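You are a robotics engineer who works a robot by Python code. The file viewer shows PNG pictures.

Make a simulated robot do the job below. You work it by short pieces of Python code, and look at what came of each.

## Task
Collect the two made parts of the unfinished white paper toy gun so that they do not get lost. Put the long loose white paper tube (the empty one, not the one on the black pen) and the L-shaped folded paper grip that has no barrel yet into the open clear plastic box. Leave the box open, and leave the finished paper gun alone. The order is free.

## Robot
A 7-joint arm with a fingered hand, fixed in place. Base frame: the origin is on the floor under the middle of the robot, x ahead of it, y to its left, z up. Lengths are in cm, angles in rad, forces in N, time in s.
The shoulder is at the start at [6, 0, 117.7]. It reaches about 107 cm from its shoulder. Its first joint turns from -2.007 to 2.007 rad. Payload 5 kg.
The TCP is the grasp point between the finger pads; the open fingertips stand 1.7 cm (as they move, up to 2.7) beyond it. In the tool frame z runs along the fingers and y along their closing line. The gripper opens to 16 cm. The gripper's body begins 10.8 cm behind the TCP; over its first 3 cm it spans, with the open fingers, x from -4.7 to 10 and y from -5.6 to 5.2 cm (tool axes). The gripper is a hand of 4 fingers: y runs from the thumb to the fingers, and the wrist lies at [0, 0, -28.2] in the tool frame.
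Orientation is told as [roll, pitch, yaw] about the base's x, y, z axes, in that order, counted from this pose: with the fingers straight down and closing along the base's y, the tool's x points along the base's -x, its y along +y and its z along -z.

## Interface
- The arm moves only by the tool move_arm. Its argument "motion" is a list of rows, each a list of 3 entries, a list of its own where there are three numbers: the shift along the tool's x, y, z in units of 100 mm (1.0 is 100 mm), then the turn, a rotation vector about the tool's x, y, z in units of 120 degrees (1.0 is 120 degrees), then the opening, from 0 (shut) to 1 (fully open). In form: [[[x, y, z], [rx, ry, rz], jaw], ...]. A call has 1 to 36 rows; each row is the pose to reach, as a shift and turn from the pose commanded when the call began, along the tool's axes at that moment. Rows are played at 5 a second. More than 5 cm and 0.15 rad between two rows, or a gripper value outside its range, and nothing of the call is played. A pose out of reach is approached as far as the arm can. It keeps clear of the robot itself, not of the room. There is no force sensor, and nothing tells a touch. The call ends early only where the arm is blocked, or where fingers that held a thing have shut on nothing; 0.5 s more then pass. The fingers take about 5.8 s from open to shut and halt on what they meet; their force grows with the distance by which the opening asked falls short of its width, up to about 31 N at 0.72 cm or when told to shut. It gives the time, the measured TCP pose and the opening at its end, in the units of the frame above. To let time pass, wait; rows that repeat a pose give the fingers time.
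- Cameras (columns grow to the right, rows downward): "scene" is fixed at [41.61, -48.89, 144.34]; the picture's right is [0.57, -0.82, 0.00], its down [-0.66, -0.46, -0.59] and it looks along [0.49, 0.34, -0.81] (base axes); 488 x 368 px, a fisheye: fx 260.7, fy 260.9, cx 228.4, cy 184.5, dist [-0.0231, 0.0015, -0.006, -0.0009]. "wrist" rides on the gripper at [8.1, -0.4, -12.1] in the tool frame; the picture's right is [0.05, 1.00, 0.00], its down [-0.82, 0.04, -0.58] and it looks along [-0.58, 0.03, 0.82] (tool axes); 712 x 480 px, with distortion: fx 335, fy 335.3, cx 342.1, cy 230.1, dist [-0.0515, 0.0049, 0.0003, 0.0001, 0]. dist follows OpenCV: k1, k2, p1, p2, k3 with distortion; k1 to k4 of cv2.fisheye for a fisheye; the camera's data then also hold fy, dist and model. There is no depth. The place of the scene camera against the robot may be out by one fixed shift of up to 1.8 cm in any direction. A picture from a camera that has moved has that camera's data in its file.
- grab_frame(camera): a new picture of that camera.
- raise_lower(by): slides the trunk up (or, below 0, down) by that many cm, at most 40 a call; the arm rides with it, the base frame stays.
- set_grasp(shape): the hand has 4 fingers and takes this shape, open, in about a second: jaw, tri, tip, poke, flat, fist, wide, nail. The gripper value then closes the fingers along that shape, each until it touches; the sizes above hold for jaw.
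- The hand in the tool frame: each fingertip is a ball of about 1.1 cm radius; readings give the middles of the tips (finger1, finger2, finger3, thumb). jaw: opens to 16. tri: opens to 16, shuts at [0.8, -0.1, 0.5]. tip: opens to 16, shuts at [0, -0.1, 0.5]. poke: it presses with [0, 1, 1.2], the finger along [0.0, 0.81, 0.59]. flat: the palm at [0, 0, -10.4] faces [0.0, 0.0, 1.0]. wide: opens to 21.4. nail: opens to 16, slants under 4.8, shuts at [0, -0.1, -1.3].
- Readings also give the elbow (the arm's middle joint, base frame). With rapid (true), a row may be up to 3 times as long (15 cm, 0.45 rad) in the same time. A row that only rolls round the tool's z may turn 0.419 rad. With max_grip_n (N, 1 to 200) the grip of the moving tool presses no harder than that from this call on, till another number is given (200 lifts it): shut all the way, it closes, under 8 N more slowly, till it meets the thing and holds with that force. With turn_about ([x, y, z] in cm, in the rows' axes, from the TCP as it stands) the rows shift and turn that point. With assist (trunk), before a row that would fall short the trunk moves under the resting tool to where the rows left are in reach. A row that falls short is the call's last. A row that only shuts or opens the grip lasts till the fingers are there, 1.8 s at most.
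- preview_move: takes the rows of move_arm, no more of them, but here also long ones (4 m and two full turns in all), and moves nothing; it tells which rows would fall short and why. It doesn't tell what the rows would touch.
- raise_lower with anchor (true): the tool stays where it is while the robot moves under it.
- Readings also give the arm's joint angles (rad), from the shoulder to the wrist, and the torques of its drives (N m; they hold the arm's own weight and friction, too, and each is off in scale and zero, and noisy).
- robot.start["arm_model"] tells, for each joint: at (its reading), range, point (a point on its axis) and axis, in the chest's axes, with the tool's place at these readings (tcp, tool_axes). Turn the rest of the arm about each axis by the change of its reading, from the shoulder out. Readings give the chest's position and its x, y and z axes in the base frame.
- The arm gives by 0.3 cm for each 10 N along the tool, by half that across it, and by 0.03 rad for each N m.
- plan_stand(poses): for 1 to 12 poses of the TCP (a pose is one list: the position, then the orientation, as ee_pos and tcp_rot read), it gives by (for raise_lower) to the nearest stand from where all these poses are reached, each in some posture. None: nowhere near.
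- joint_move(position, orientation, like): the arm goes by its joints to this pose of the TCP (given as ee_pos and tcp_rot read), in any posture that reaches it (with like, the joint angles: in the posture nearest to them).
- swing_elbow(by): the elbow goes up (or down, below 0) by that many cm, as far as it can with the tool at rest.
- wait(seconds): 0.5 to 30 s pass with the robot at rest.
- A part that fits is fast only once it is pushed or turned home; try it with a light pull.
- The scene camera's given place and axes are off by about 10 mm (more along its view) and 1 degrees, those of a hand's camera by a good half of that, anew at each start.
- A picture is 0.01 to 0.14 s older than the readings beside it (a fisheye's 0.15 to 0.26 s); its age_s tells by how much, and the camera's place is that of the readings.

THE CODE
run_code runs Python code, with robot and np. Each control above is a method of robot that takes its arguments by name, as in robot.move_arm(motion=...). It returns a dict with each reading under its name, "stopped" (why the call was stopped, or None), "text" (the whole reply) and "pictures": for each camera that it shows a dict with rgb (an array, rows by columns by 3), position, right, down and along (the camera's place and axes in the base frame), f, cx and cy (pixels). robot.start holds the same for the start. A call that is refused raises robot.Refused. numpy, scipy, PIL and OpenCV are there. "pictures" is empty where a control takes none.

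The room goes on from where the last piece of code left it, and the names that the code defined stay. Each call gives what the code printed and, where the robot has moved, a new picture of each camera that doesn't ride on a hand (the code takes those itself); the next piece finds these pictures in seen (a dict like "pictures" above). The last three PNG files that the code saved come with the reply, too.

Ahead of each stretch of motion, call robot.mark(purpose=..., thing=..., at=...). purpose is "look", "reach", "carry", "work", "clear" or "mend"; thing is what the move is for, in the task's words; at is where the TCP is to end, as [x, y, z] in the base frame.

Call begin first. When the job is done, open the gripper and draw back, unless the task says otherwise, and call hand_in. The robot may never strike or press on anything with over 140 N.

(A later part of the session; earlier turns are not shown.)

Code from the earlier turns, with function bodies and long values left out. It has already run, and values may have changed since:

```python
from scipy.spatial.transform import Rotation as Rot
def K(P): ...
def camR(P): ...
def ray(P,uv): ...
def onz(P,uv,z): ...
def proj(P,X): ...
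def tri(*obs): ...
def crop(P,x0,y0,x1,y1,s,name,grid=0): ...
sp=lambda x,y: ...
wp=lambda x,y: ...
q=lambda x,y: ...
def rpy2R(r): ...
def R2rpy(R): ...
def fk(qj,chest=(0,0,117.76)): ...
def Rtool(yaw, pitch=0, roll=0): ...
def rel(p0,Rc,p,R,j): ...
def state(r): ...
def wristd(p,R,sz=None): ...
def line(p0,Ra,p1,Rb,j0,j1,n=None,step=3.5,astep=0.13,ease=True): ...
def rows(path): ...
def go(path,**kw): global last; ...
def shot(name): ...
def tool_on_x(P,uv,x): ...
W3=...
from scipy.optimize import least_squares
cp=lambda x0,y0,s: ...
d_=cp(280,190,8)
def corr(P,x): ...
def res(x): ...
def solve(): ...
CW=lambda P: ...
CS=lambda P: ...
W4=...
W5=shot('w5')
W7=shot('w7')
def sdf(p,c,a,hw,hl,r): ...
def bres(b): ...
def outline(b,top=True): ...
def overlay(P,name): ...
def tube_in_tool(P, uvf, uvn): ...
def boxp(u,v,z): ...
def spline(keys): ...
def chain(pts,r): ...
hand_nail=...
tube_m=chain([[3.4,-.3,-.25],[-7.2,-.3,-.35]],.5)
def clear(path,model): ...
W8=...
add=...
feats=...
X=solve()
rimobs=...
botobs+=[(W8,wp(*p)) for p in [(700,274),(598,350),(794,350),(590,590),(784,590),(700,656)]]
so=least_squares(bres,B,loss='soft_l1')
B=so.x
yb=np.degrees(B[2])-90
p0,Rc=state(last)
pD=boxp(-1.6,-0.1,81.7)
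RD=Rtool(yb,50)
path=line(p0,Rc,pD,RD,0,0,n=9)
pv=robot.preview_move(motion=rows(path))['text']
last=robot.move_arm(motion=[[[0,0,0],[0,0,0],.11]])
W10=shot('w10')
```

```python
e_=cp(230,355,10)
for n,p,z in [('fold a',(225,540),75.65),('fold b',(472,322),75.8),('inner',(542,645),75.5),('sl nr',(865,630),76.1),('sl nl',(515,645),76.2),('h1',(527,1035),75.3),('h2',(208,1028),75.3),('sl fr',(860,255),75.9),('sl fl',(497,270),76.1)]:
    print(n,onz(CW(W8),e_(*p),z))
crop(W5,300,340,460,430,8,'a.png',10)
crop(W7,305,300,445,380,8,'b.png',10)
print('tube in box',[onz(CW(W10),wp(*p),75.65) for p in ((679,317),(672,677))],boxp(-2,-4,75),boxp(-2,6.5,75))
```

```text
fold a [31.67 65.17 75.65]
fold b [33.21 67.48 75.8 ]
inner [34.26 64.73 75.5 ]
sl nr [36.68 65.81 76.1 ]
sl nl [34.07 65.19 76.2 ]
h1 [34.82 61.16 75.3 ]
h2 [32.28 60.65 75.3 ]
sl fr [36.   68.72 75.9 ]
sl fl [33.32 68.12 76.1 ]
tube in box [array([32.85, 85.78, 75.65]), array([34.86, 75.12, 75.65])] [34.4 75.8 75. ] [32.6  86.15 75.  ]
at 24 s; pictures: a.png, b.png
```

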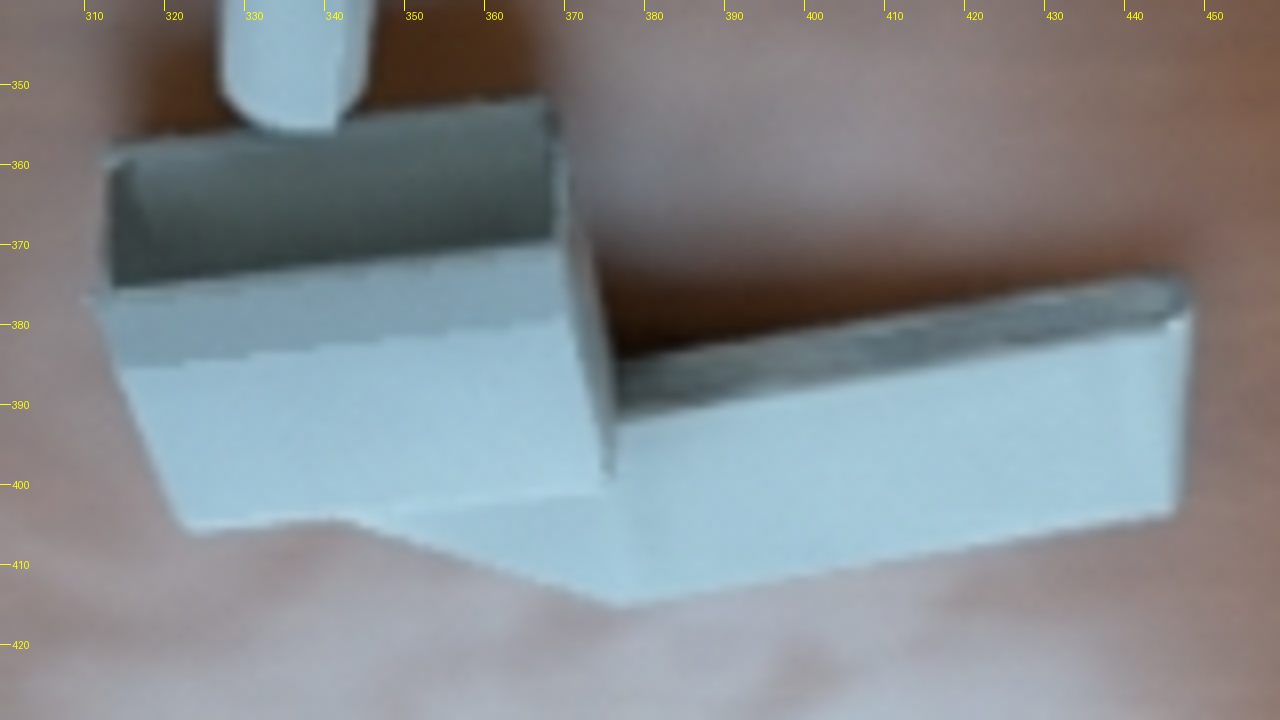

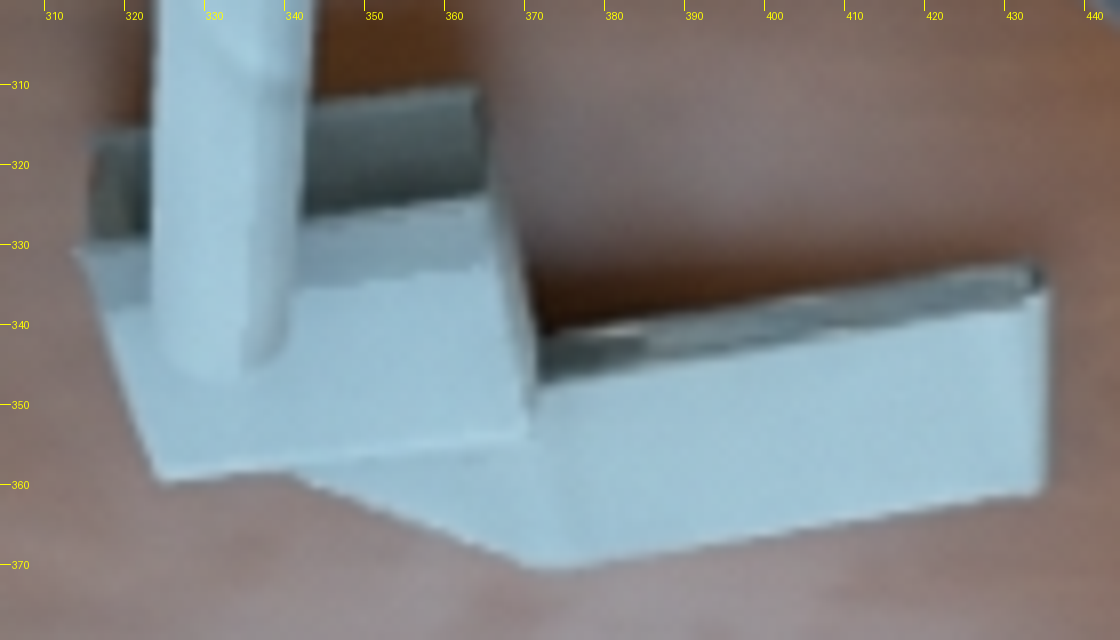

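```python
def hand_tip(op):
    h=op/2;z=2.2*np.sin(np.pi*op/16)*.45
    return chain([[0,-1.3-h,.4+z],[0,-2.2-h*.9,-2.4+z],[0,-5.8-h*.42,-5+z],[0,-3,-11.5]],1.5)+chain([[0,1.1+h,.6+z],[0,2+h*.9,-2.3+z],[0,5.5+h*.42,-5+z],[0,3,-11.5]],1.4)+chain([[3,12.4,-1.3],[3,10,.2],[3,3,-11.5]],1.4)+chain([[-3,12.4,-1.3],[-3,10,.2],[-3,3,-11.5]],1.4)
def clear_tip(path): return np.array([clear([r],hand_tip(16*r[2]))[0] for r in path])
p0,Rc=state(last)
pU=np.array([34.2,76.5,86.]);RU=Rtool(yb-6,36)
robot.mark(purpose='clear',thing='long loose white paper tube',at=[float(v) for v in pU])
path=spline([(0,*p0,yb,50,.11),(1,*(p0+[0,-.1,.7]),yb,49.5,.13),(3,*(p0+[0,-1.2,2.9]),yb-1.5,45,.2),(6,*pU,yb-6,36,.3)])
print(clear(path,hand_nail),[clear([path[-1]],hand_tip(o))[0] for o in (4,8,12,16)])
pv=robot.preview_move(motion=rows(path))['text'];print(pv)
assert pv.startswith('every')
go(path)
robot.mark(purpose='reach',thing='L-shaped folded paper grip',at=[33.6,65.6,76.7])
last=robot.set_grasp(shape='tip');print(last['text'])
p0,Rc=state(last)
path=spline([(0,*p0,yb-6,36,1),(2,34.2,75.8,86,yb-8,34,.93),(12,33.8,68.8,84.6,-113,11,.59),(19,33.6,65.9,81.8,-123,1.5,.35),(23,33.6,65.64,80,-124,0,.215)])
print(clear_tip(path),np.array([wristd(p,R) for p,R,j in path]))
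pv=robot.preview_move(motion=rows(path))['text'];print(pv)
if pv.startswith('every') and clear_tip(path).min()>1:
    go(path);W11=shot('w11')
```

```text
[1.06 1.76 2.48 2.82 2.98 3.14] [np.float64(3.075701905639913), np.float64(2.8914319101206076), np.float64(2.847802055759303), np.float64(3.172819298138998)]
every row is in reach
fingertips at the last pose, as now bent (base frame): [[46.3, 78.9, 89.0], [36.0, 75.8, 87.1], [46.2, 74.2, 85.2], [32.0, 75.5, 87.2]]
time_s: 25.7
ee_pos: [34.09, 76.43, 86.15]
tcp_rot: [0.006, 0.631, -1.498]
opening: 4.88
shape: nail
fingertips: [[3.01, 12.51, -1.47], [0.03, 3.46, -1.12], [-2.97, 11.86, -0.89], [0.01, -3.62, -1.37]]
joint angles: [-1.066, 0.824, 0.084, 1.306, 0.358, 0.592, 0.501]
joint torques: [0.76, -30.29, 2.54, -14.94, 0.17, -0.74, 0.01]
elbow: [20.68, 27.21, 126.04]
joints allow a turn about the tool's z of: [2.967, -4.363]
trunk travel left (down, up): [-63.6, 35.4]
chest position: [0.02, -0.02, 102.79]
chest axes: [[1.0, -0.0001, 0.0001], [0.0001, 1.0, -0.0004], [-0.0001, 0.0004, 1.0]]
time_s: 26.6
ee_pos: [34.08, 76.43, 86.13]
tcp_rot: [0.006, 0.631, -1.5]
opening: 15.75
shape: tip
fingertips: [[3.01, 12.51, -1.47], [0.05, 8.67, 0.69], [-2.99, 12.09, -1.18], [0.02, -9.02, 0.5]]
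joint angles: [-1.066, 0.824, 0.084, 1.304, 0.356, 0.592, 0.501]
joint torques: [1.16, -30.97, 3.13, -14.46, 0.3, -0.86, -0.04]
elbow: [20.8, 27.45, 126.25]
trunk travel left (down, up): [-63.6, 35.4]
chest position: [0.03, -0.03, 102.79]
chest axes: [[1.0, 0.0, 0.0], [0.0, 1.0, -0.0003], [0.0, 0.0003, 1.0]]
[3.22 3.27 3.22 2.92 2.68 2.51 2.47 2.66 3.06 3.59 3.72 3.51 3.35 3.22
 3.16 3.18 3.24 3.35 3.45 3.52 3.57 3.6  3.62] [66.9  66.88 66.85 66.87 66.97 67.17 67.46 67.83 68.26 68.7  69.12 69.48
 69.78 70.07 70.33 70.56 70.77 70.94 71.09 71.22 71.33 71.4  71.41]
every row is in reach
fingertips at the last pose, as now bent (base frame): [[45.6, 61.1, 81.5], [40.8, 60.8, 79.3], [42.0, 56.4, 81.2], [26.1, 70.6, 79.5]]
time_s: 31.7
ee_pos: [33.46, 65.61, 79.98]
tcp_rot: [-0.001, 0.002, -2.16]
opening: 3.59
shape: tip
fingertips: [[3.04, 12.3, -1.28], [0.01, 2.64, 0.61], [-2.99, 12.09, -1.18], [0.01, -3.08, 0.44]]
joint angles: [-1.375, 0.991, -0.4, 1.066, -0.016, 1.351, 1.201]
joint torques: [1.51, -30.9, -2.21, -12.99, -0.18, -0.34, 0.0]
elbow: [14.18, 33.51, 120.93]
joints allow a turn about the tool's z of: [2.618, -4.538]
trunk travel left (down, up): [-63.6, 35.4]
chest position: [0.02, -0.04, 102.79]
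chest axes: [[1.0, 0.0, 0.0001], [0.0, 1.0, -0.0002], [-0.0001, 0.0002, 1.0]]
at 32 s; pictures: scene, w11.png
```

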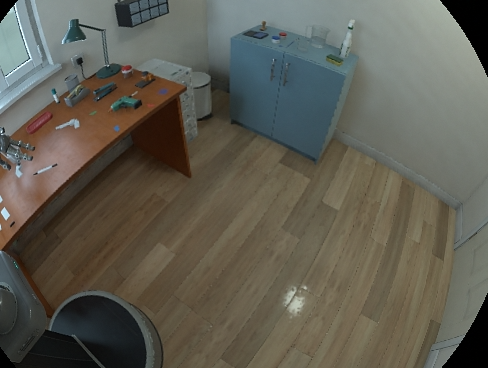

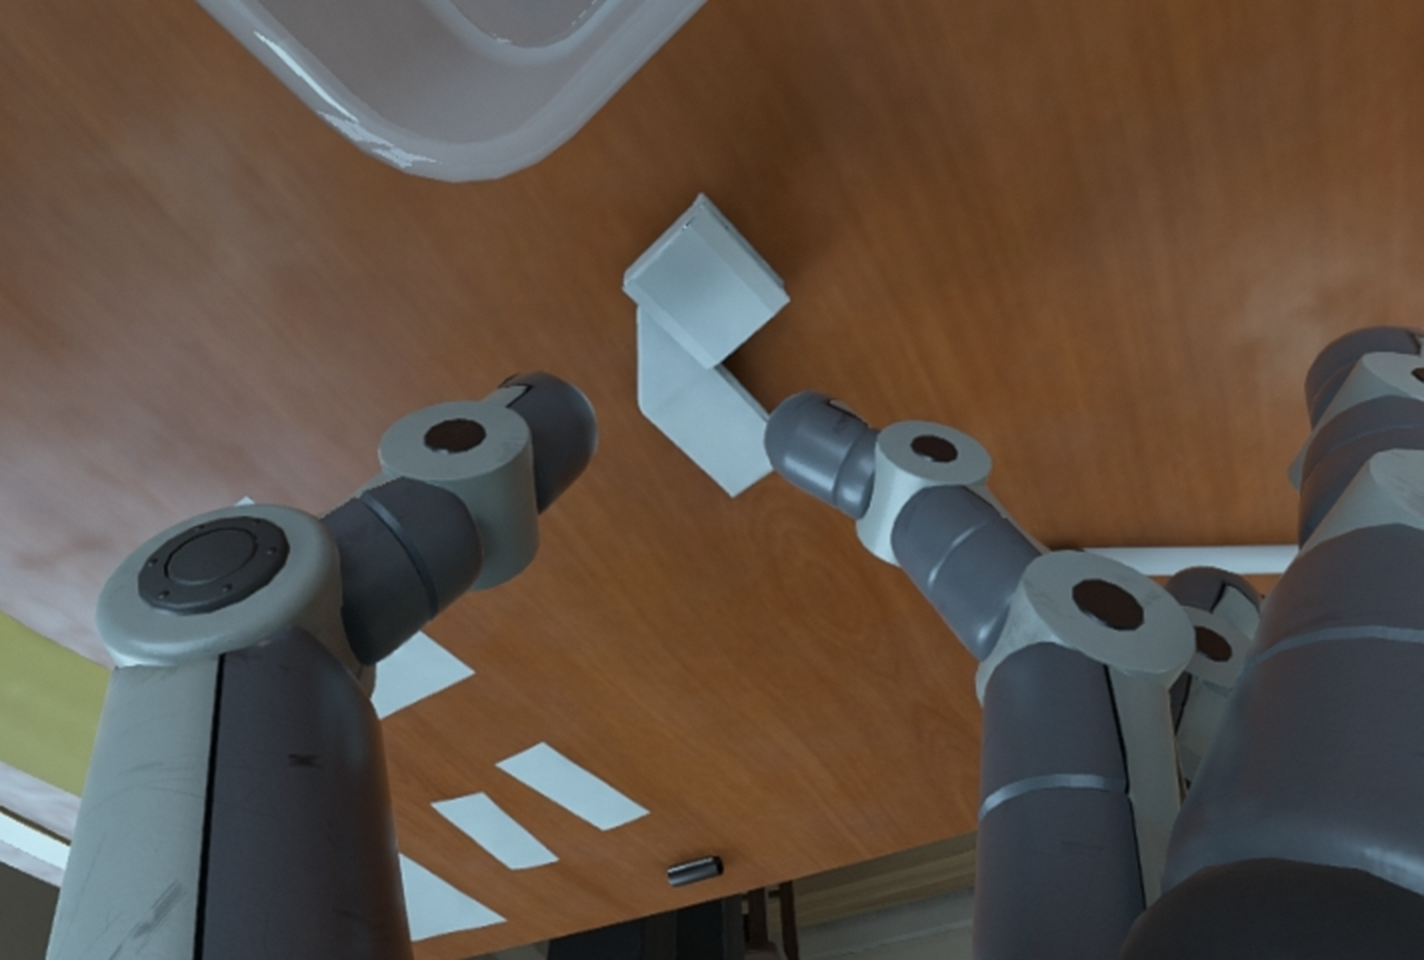

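```python
p,R=W11['ee']
for n,uv,z in [('fold a',(640,411),75.65),('fold b',(638,308),75.8),('inner',(721,363),75.7),('sl nr',(790,299),76.1),('sl nl',(710,369),76.2),('h2',(733,497),75.3),('sl fl',(623,288),76.1),('sl fr',(701,194),75.2)]:
    Xw=onz(CW(W11),wp(*uv),z);print(n,Xw,R.T@(Xw-p))
print(tri((CW(W11),wp(640,411)),(CW(W8),e_(222,550)),(CW(W4),wp(750,803))),tri((CW(W11),wp(790,299)),(CW(W8),e_(865,630)),(CW(W4),wp(737,708))))
for n,uv,x in [('th DIP',(455,436),1.2),('th PIP',(213,562),1.4),('f DIP',(934,449),1.05),('f PIP',(1108,604),1.2)]:
    print(n,tool_on_x(CW(W11),wp(*uv),x))
crop(W11,270,80,430,260,7,'a.png',10)
```

```text
fold a [31.61 64.8  75.65] [-1.71 -1.09  4.33]
fold b [33.23 67.37 75.8 ] [ 1.33 -1.16  4.18]
inner [34.24 64.96 75.7 ] [-0.11  1.02  4.28]
sl nr [36.59 65.78 76.1 ] [1.88 2.51 3.88]
sl nl [34.02 65.18 76.2 ] [-0.05  0.71  3.78]
h2 [32.27 60.64 75.3 ] [-4.81  1.78  4.67]
sl fl [33.28 68.07 76.1 ] [ 1.94 -1.51  3.89]
sl fr [35.88 68.8  75.2 ] [3.99 0.24 4.79]
(array([31.64, 64.97, 75.65]), [0.15, 0.09, 0.06]) (array([36.65, 65.86, 76.12]), [0.08, 0.04, 0.09])
th DIP [ 1.2  -4.01 -1.72]
th PIP [ 1.4  -6.2  -5.28]
f DIP [ 1.05  4.69 -1.21]
f PIP [ 1.2   5.93 -5.21]
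at 32 s; pictures: a.png
```

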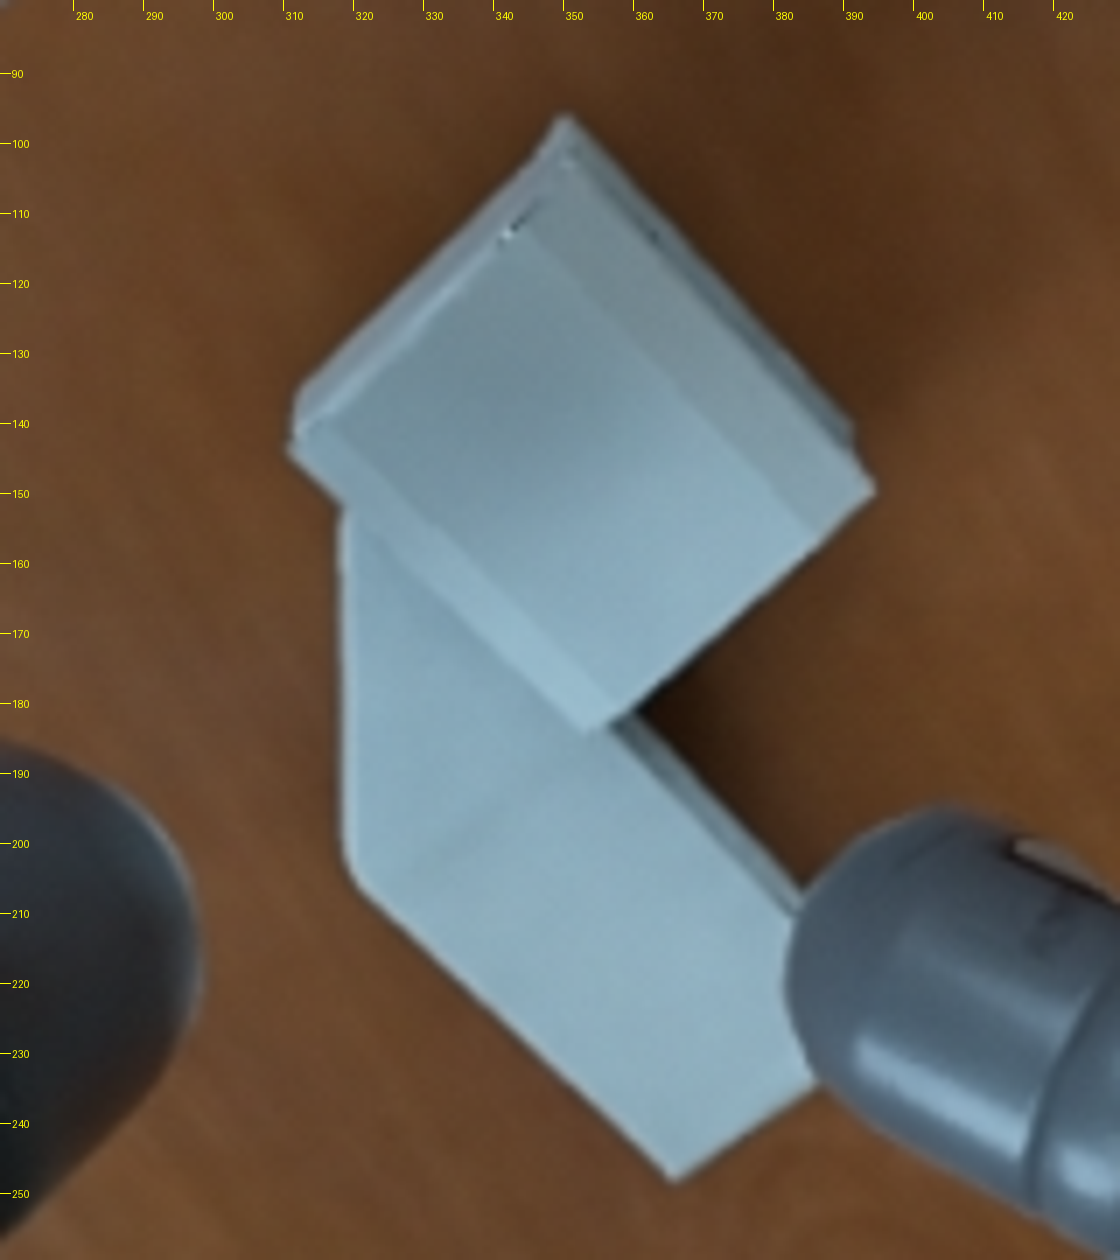

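```python
p0,Rc=state(last)
pG=p0+Rc@[0,.25,0];pG[2]=76.7
go([(np.r_[p0[:2]*(1-a)+pG[:2]*a,p0[2]+(pG[2]-p0[2])*t],Rc,.215) for a,t in ((.4,.2),(.8,.52),(1,.8),(1,.94),(1,1))])
W12=shot('w12');crop(W12,260,110,440,300,6,'a.png',10)
```

```text
time_s: 33.1
ee_pos: [33.8, 65.55, 76.82]
tcp_rot: [-0.004, 0.002, -2.159]
opening: 3.45
shape: tip
fingertips: [[2.97, 12.46, -1.44], [-0.05, 2.72, 0.63], [-3.05, 12.37, -1.38], [-0.01, -2.91, 0.47]]
joint angles: [-1.363, 1.031, -0.386, 1.073, 0.014, 1.292, 1.211]
joint torques: [1.43, -29.05, -1.53, -12.26, -0.15, -0.44, 0.01]
elbow: [14.67, 33.94, 119.45]
joints allow a turn about the tool's z of: [2.443, -4.712]
trunk travel left (down, up): [-63.6, 35.4]
chest position: [0.02, -0.07, 102.8]
chest axes: [[1.0, 0.0, 0.0001], [0.0, 1.0, 0.0002], [-0.0001, -0.0002, 1.0]]
at 33 s; pictures: scene, w12.png, a.png
```

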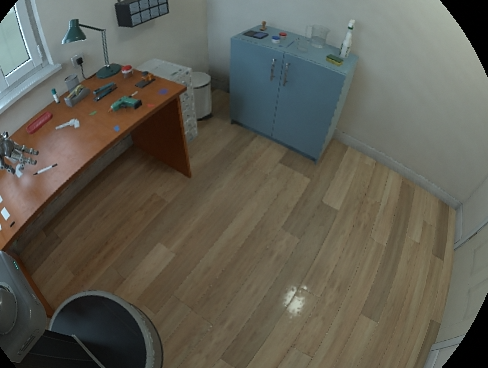

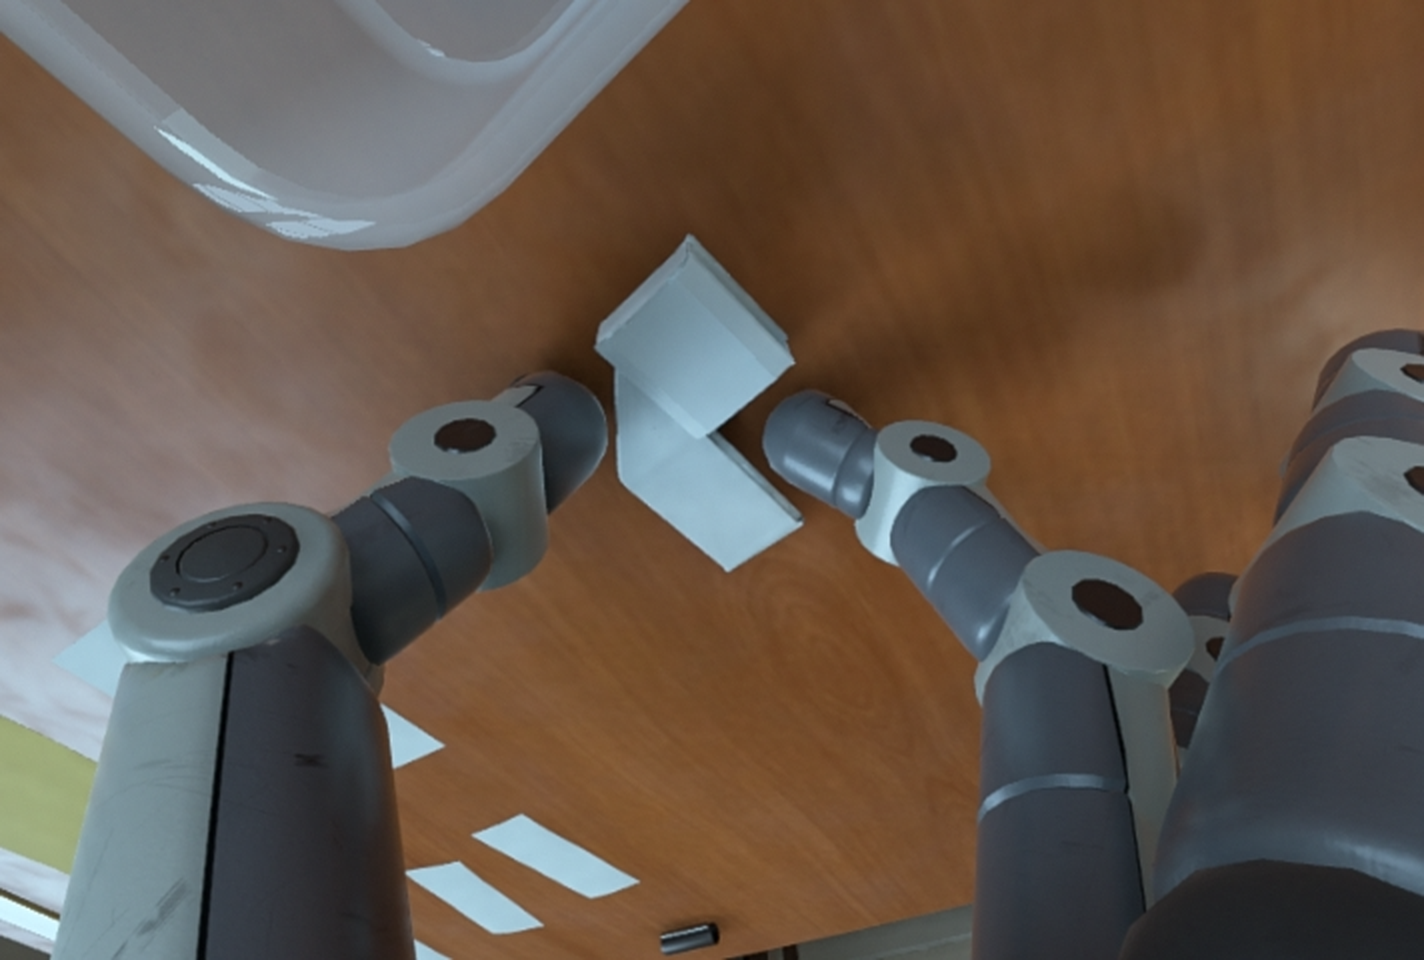

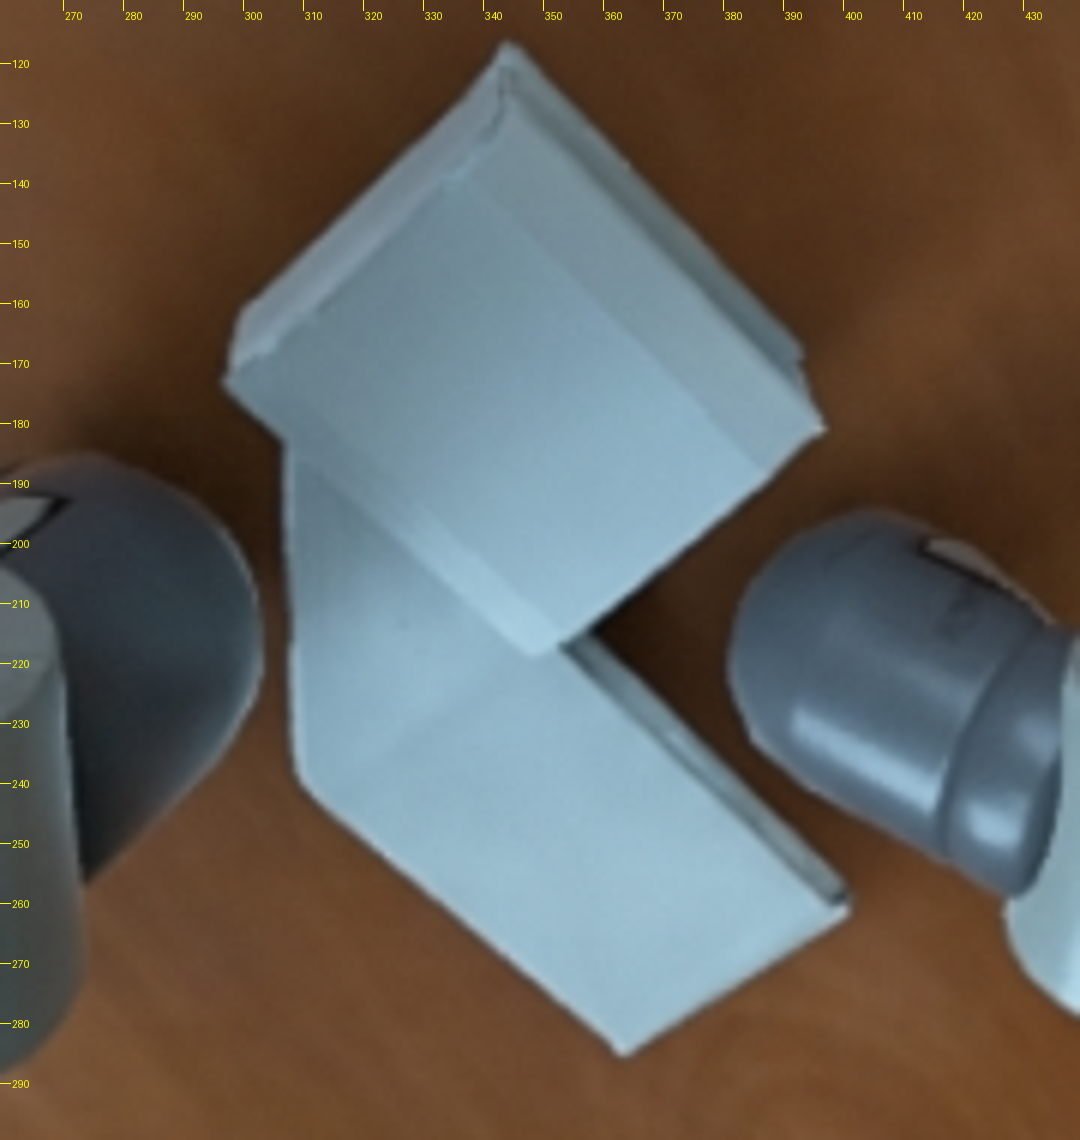

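```python
last=robot.move_arm(motion=[[[0,0,0],[0,0,0],0]],max_grip_n=4);print(last['text'])
W13=shot('w13');crop(W13,260,110,440,300,6,'a.png',10)
```

```text
time_s: 34.8
ee_pos: [33.61, 65.38, 76.83]
tcp_rot: [-0.006, 0.003, -2.161]
opening: 1.7
shape: tip
fingertips: [[2.95, 11.34, -0.58], [-0.05, 1.66, 0.55], [-2.99, 11.24, -0.56], [-0.03, -2.14, 0.41]]
joint angles: [-1.365, 1.03, -0.384, 1.075, 0.016, 1.288, 1.211]
joint torques: [1.79, -28.74, -3.02, -11.55, -0.72, -0.36, 0.05]
elbow: [14.5, 34.17, 119.48]
joints allow a turn about the tool's z of: [2.443, -4.712]
trunk travel left (down, up): [-63.6, 35.4]
chest position: [0.01, -0.05, 102.79]
chest axes: [[1.0, 0.0, 0.0002], [0.0, 1.0, -0.0001], [-0.0002, 0.0001, 1.0]]
at 35 s; pictures: scene, w13.png, a.png
```

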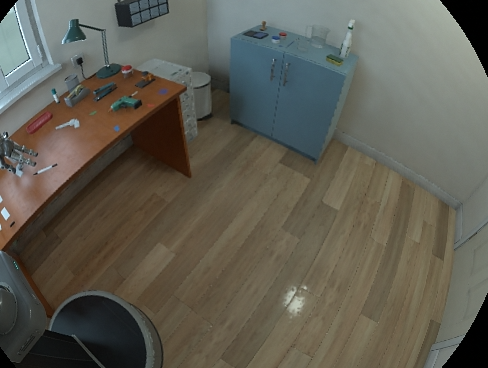

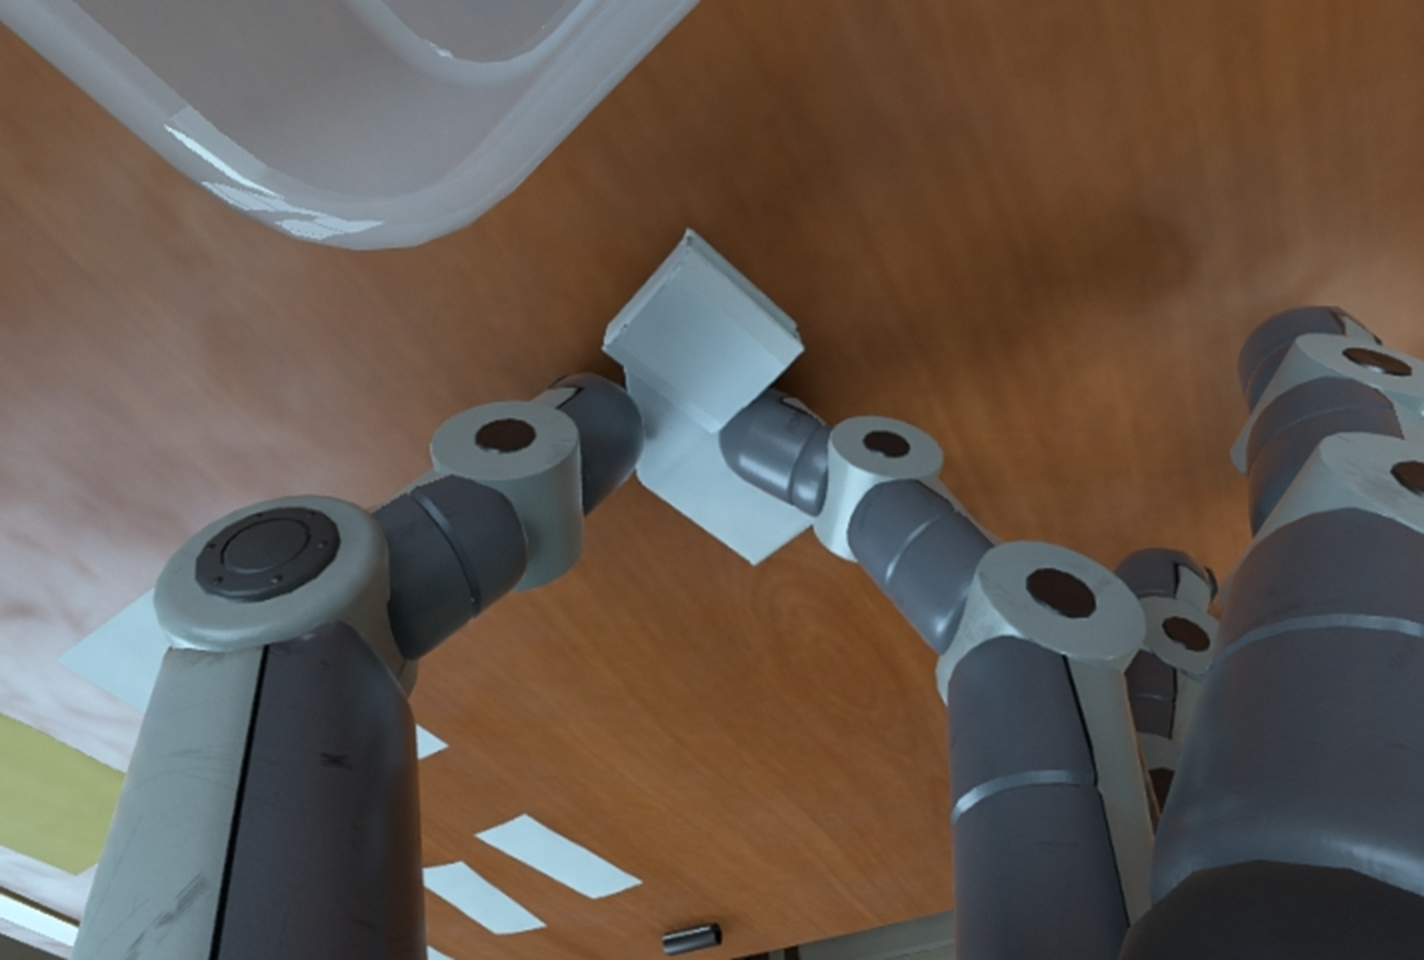

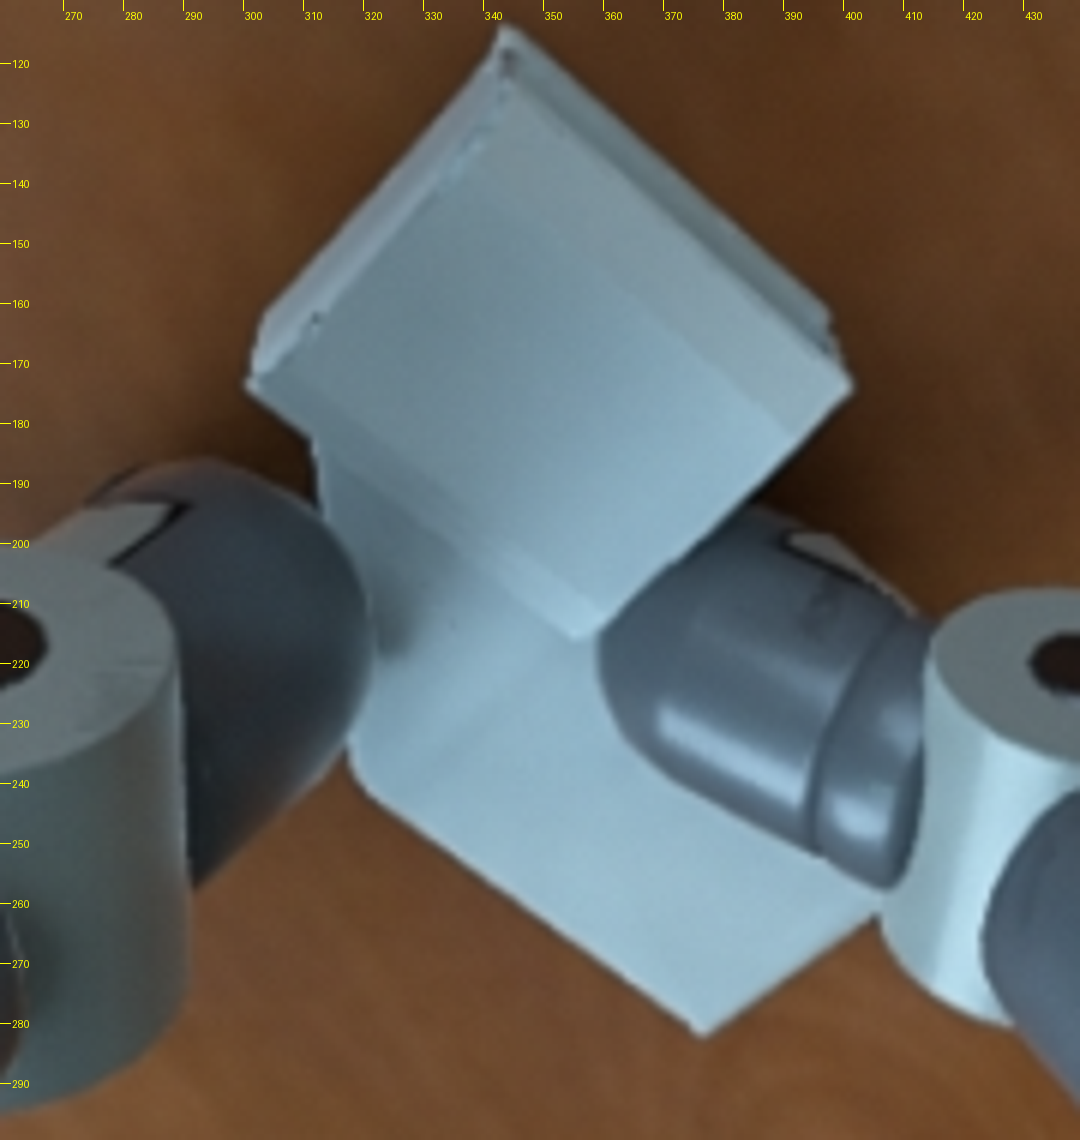

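```python
robot.mark(purpose='carry',thing='L-shaped folded paper grip',at=[35.7,80,80.5])
p0,Rc=state(last)
go([(p0+[0,0,.8*i],Rc,0) for i in range(1,5)])
W14=shot('w14');crop(W14,260,110,440,300,6,'a.png',10)
```

```text
time_s: 36.0
ee_pos: [33.74, 65.54, 79.99]
tcp_rot: [-0.003, -0.004, -2.163]
opening: 0.0
shape: tip
fingertips: [[2.97, 12.39, -1.53], [0.0, 0.87, 0.55], [-2.98, 12.45, -1.53], [0.03, -1.26, 0.42]]
joint angles: [-1.365, 0.997, -0.393, 1.056, -0.023, 1.363, 1.194]
joint torques: [1.45, -32.2, -2.32, -13.24, -0.26, -0.15, -0.03]
elbow: [14.52, 33.25, 120.88]
joints allow a turn about the tool's z of: [2.618, -4.538]
trunk travel left (down, up): [-63.7, 35.3]
chest position: [0.04, -0.02, 102.79]
chest axes: [[1.0, 0.0, -0.0001], [0.0, 1.0, -0.0004], [0.0001, 0.0004, 1.0]]
stopped in row 4: the held thing left the tool; the commanded pose is now the measured one
at 36 s; pictures: scene, w14.png, a.png
```

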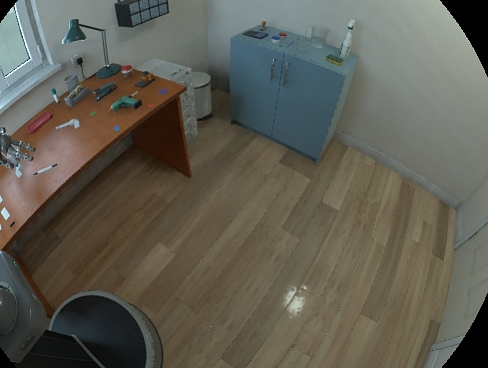

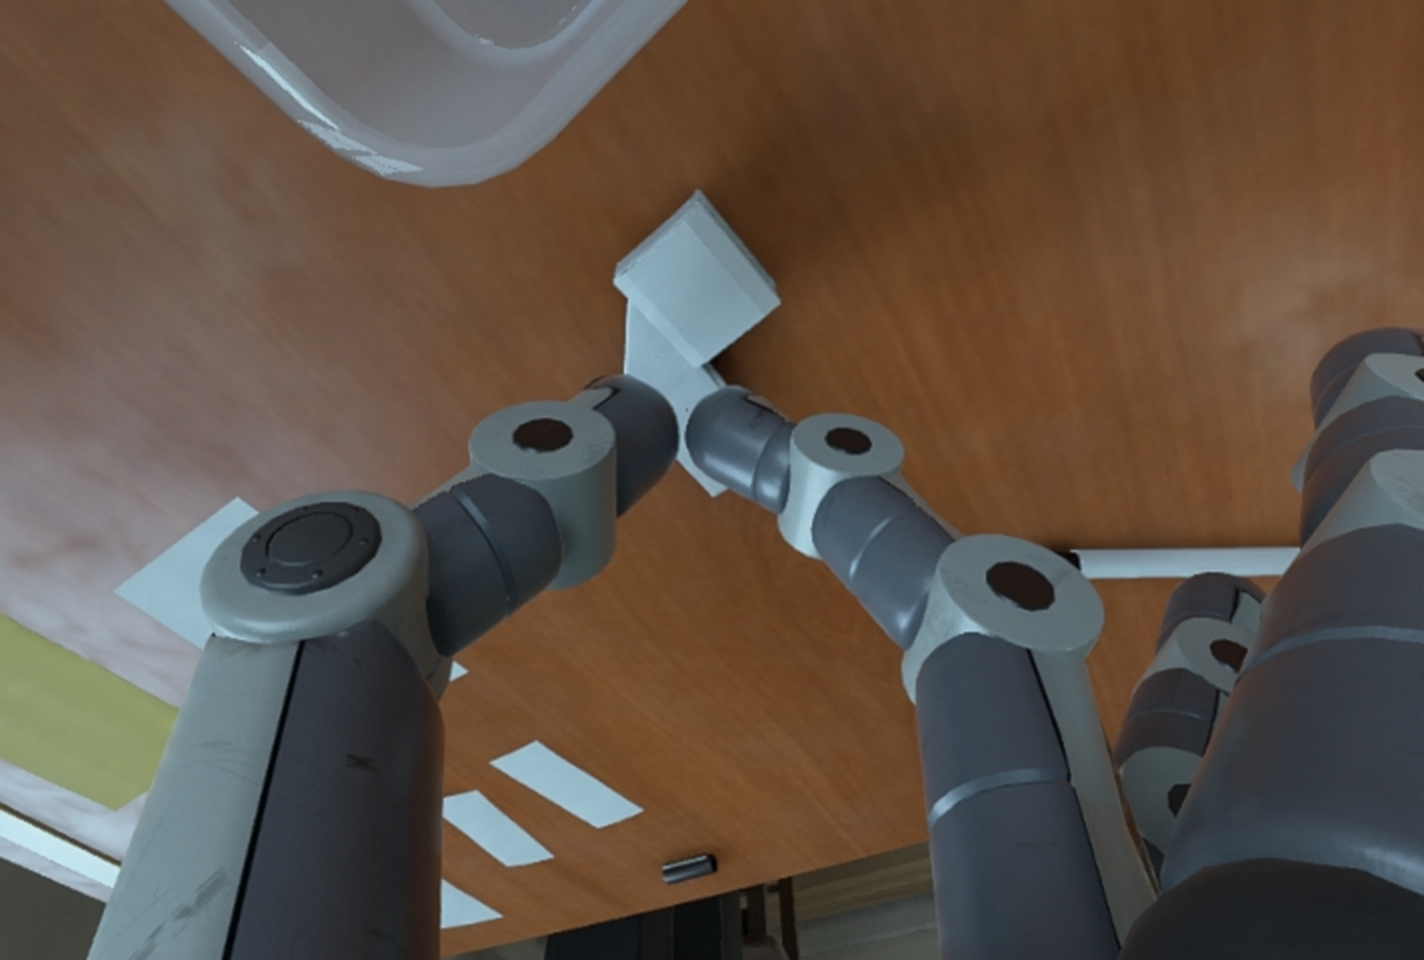

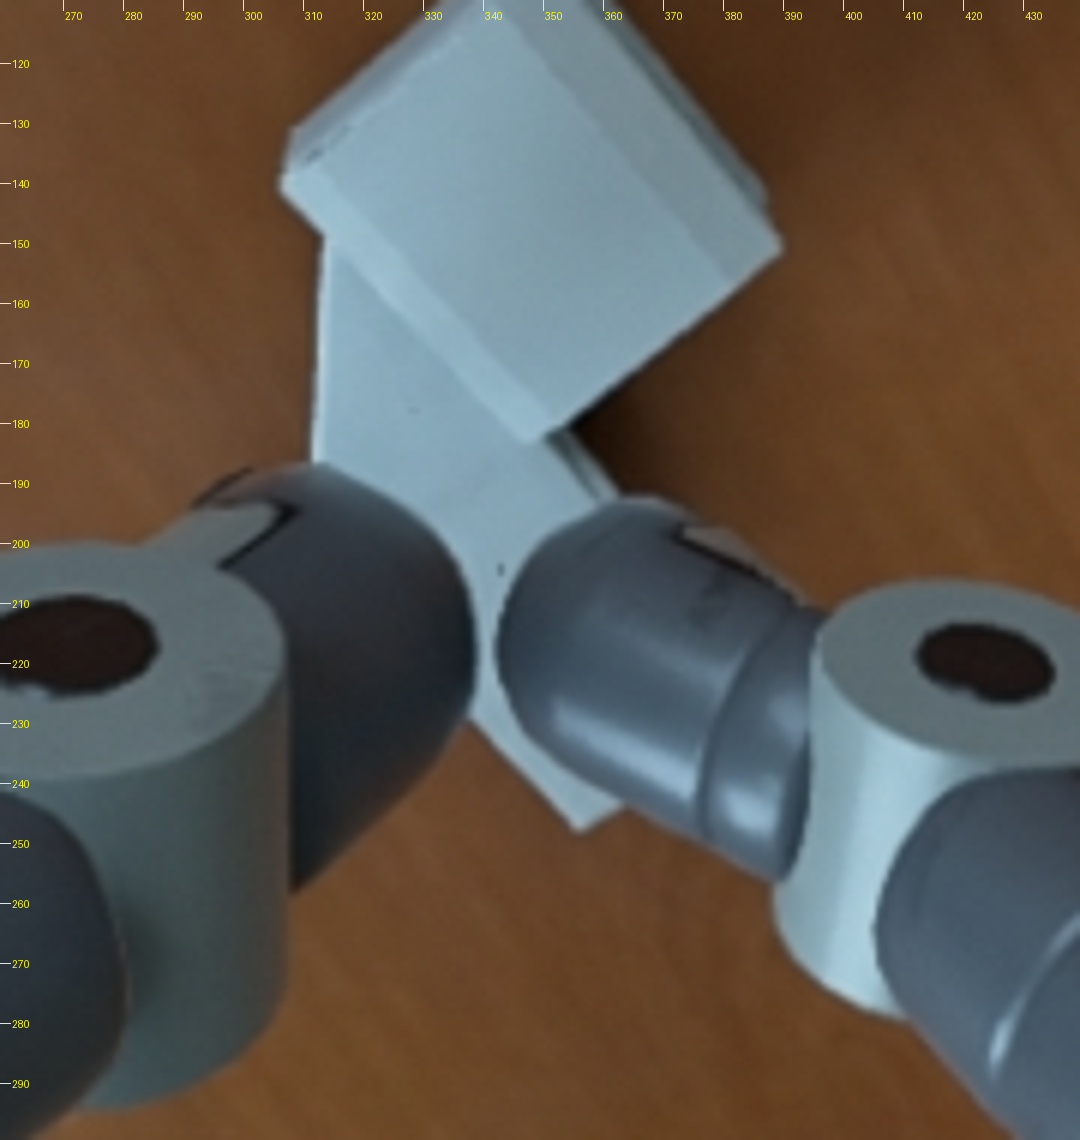

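```python
G={}
for n,uv,z in [('fold b',(627,300),75.7),('inner',(711,364),75.65),('nr',(781,302),76.12),('nl',(696,368),76.2),('h2',(714,497),75.3),('fl',(613,281),76.1),('fr',(698,190),75.1)]:
    G[n]=onz(CW(W14),wp(*uv),z);print(n,G[n])
f_=cp(260,110,6);g_=cp(300,340,8);h_=cp(270,80,7)
print('fl top',tri((CW(W12),f_(221,382)),(CW(W11),h_(286,450)),(CW(W5),g_(188,534)),(CW(W3),d_(376,1015))))
print('nl top',tri((CW(W12),f_(530,658)),(CW(W11),h_(586,735)),(CW(W5),g_(608,492)),(CW(W3),d_(700,965))))
print('nr top',tri((CW(W12),f_(826,429)),(CW(W11),h_(877,490)),(CW(W5),g_(565,240)),(CW(W3),d_(668,726))))
print('fr top',tri((CW(W12),f_(505,70)),(CW(W5),g_(88,290)),(CW(W3),d_(303,785))))
print('fr low',tri((CW(W12),f_(508,40)),(CW(W11),h_(566,115)),(CW(W5),g_(103,148)),(CW(W3),d_(313,707))))
for n,uv,x in [('th DIP',(543,435),1.2),('th DIP l',(469,455),1.2),('th DIP r',(615,435),1.2),('th PIP',(309,540),1.4),('th PIP l',(201,595),1.3),('th PIP r',(427,550),1.3),('f DIP',(849,440),1.05),('f DIP r',(904,455),1.05),('f PIP',(1021,586),1.2),('f PIP r',(1103,612),1.2)]:
    print(n,tool_on_x(CW(W14),wp(*uv),x))
def cyl(c,r,h): return [(np.array([s*h,c[0]+r*np.cos(t),c[1]+r*np.sin(t)]),0.) for s in (-1,0,1) for t in np.linspace(0,2*np.pi,12,endpoint=False)]
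def hand_tip2(op):
    t=op/3.5;L=lambda a,b:np.array(a)*(1-t)+np.array(b)*t
    tt,td,tp=L([-1.26,.42],[-3.05,.44]),L([-2.4,-1.7],[-4.0,-1.72]),L([-5.0,-5.0],[-6.2,-5.28])
    ft,fd,fp=L([.9,.55],[2.66,.61]),L([3.1,-1.1],[4.69,-1.21]),L([4.8,-5.0],[5.93,-5.21])
    z=lambda a:[0,a[0],a[1]]
    m=chain([z(tt),z(td),z(tp)],1.27)+chain([z(tp),[0,-3,-11.5]],1.5)+chain([z(ft),z(fd),z(fp)],1.1)+chain([z(fp),[0,3,-11.5]],1.25)
    m+=cyl(td,1.33,1.2)+cyl(tp,1.55,1.4)+cyl(fd,1.1,1.05)+cyl(fp,1.25,1.2)
    for x in (3,-3): m+=chain([[x,12.4,-1.4],[x,3,-11.5]],1.3)+chain([[x,10,.2],[x,7.6,-6],[x,3,-11.5]],1.2)
    return m
from scipy.spatial import cKDTree
top=outline(B,True);bot=outline(B,False);BT=cKDTree(np.concatenate([top*t+bot*(1-t) for t in np.linspace(0,1,16)]))
def densify(o): return np.concatenate([np.linspace(a,b,max(2,int(np.linalg.norm(b-a)/.15))) for a,b in zip(o,o[1:])])
BT=cKDTree(np.concatenate([densify(top*t+bot*(1-t)) for t in np.linspace(0,1,30)]))
def arr(m): return np.array([c for c,r in m]),np.array([r for c,r in m])
def clr(p,R,M): return (BT.query(p+M[0]@R.T)[0]-M[1]).min()
M4=arr(hand_tip2(3.9))
for ang in (103,108,112,116):
    d=np.array([np.cos(np.radians(ang)),np.sin(np.radians(ang))])
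    c=np.array([35.3,64.45])+d*2.45
    print(ang,c,[round(clr(np.r_[c,76.2]-Rtool(ang-270,pt)@[0,0,.6],Rtool(ang-270,pt),M4),2) for pt in (0,10,15,20,25,30)])
```

```text
fold b [33.36 67.56 75.7 ]
inner [34.26 64.96 75.65]
nr [36.64 65.75 76.12]
nl [34.01 65.3  76.2 ]
h2 [32.03 60.82 75.3 ]
fl [33.45 68.24 76.1 ]
fr [36.12 68.8  75.1 ]
fl top (array([33.3 , 68.2 , 76.29]), [0.06, 0.08, 0.07, 0.09])
nl top (array([33.98, 65.31, 76.28]), [0.04, 0.08, 0.06, 0.04])
nr top (array([36.59, 65.84, 76.19]), [0.03, 0.05, 0.07, 0.08])
fr top (array([35.9 , 68.95, 76.2 ]), [0.11, 0.09, 0.15])
fr low (array([35.9 , 68.88, 75.13]), [0.05, 0.08, 0.08, 0.11])
th DIP [ 1.2  -2.47 -1.54]
th DIP l [ 1.2  -3.59 -2.26]
th DIP r [ 1.2  -1.2  -1.43]
th PIP [ 1.4  -5.11 -4.74]
th PIP l [ 1.3  -6.07 -5.75]
th PIP r [ 1.3  -3.5  -4.71]
f DIP [ 1.05  3.14 -0.98]
f DIP r [ 1.05  4.08 -1.4 ]
f PIP [ 1.2   4.82 -4.83]
f PIP r [ 1.2   5.81 -5.28]
103 [34.75 66.84] [np.float64(-1.1), np.float64(-0.89), np.float64(-0.62), np.float64(-0.3), np.float64(0.07), np.float64(0.12)]
108 [34.54 66.78] [np.float64(-0.92), np.float64(-0.3), np.float64(0.05), np.float64(0.11), np.float64(0.48), np.float64(0.79)]
112 [34.38 66.72] [np.float64(-0.5), np.float64(0.09), np.float64(0.31), np.float64(0.7), np.float64(1.07), np.float64(1.21)]
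116 [34.23 66.65] [np.float64(0.0), np.float64(0.51), np.float64(0.91), np.float64(1.31), np.float64(1.52), np.float64(1.68)]
at 36 s; pictures: none, as the robot has not moved
```

```python
es=np.array([np.cos(np.radians(11)),np.sin(np.radians(11))]);en=np.array([-es[1],es[0]])
nl=np.array([34.05,65.32])
fc=nl+1.3*es-1.07*en;tc=nl+.45*es+(3.05+1.27)*en
d=(tc-fc)/np.linalg.norm(tc-fc);ang=np.degrees(np.arctan2(d[1],d[0]));print(fc,tc,ang)
RG=Rtool(ang-270,25);pG=np.r_[(fc+tc)/2-.2*d,76.2]-RG@[0,0,.6];print(pG,clr(pG,RG,M4))
robot.mark(purpose='mend',thing='L-shaped folded paper grip',at=[float(v) for v in pG])
p0,Rc=state(last)
path=spline([(0,*p0,-124,0,0),(1,*(p0+[0,.05,0]),-126,1,.035),(7,*(pG+[0,-.05,2.3]),ang-270+5,21.5,.24),(9,*(pG+[0,0,1.7]),ang-270,25,.25)])
print([round(clr(p,R,arr(hand_tip2(16*j))),2) for p,R,j in path],max(Rot.from_matrix(a[1].T@b[1]).magnitude() for a,b in zip(path,path[1:])))
pv=robot.preview_move(motion=rows(path))['text'];print(pv)
if pv.startswith('every'):
    go(path);W15=shot('w15');overlay(W15,'b.png');crop(W15,260,130,440,290,6,'a.png',10)
```

```text
[35.53 64.52] [33.67 69.65] 109.96170897411527
[34.43 66.81 76.74] 0.5370361149562597
[np.float64(3.78), np.float64(3.43), np.float64(2.86), np.float64(2.15), np.float64(1.41), np.float64(0.78), np.float64(0.42), np.float64(0.27), np.float64(0.18)] 0.12464706233122799
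every row is in reach
fingertips at the last pose, as now bent (base frame): [[40.7, 55.8, 81.0], [35.0, 66.0, 77.9], [35.6, 53.9, 78.5], [34.2, 68.0, 78.1]]
time_s: 38.2
ee_pos: [34.55, 66.88, 78.38]
tcp_rot: [-0.003, 0.435, -2.788]
opening: 3.74
shape: tip
fingertips: [[3.05, 12.49, -1.44], [-0.04, 3.02, 0.59], [-2.98, 12.45, -1.53], [-0.01, -3.18, 0.48]]
joint angles: [-1.747, 0.991, -0.737, 1.391, 0.176, 0.785, 2.105]
joint torques: [1.51, -28.71, -7.66, -11.77, -0.64, -0.81, -0.04]
elbow: [2.57, 33.78, 121.64]
joints allow a turn about the tool's z of: [0.873, -5.76]
trunk travel left (down, up): [-63.7, 35.3]
chest position: [0.01, -0.01, 102.79]
chest axes: [[1.0, 0.0, 0.0002], [0.0, 1.0, -0.0006], [-0.0002, 0.0006, 1.0]]
at 38 s; pictures: scene, w15.png, b.png, a.png
```

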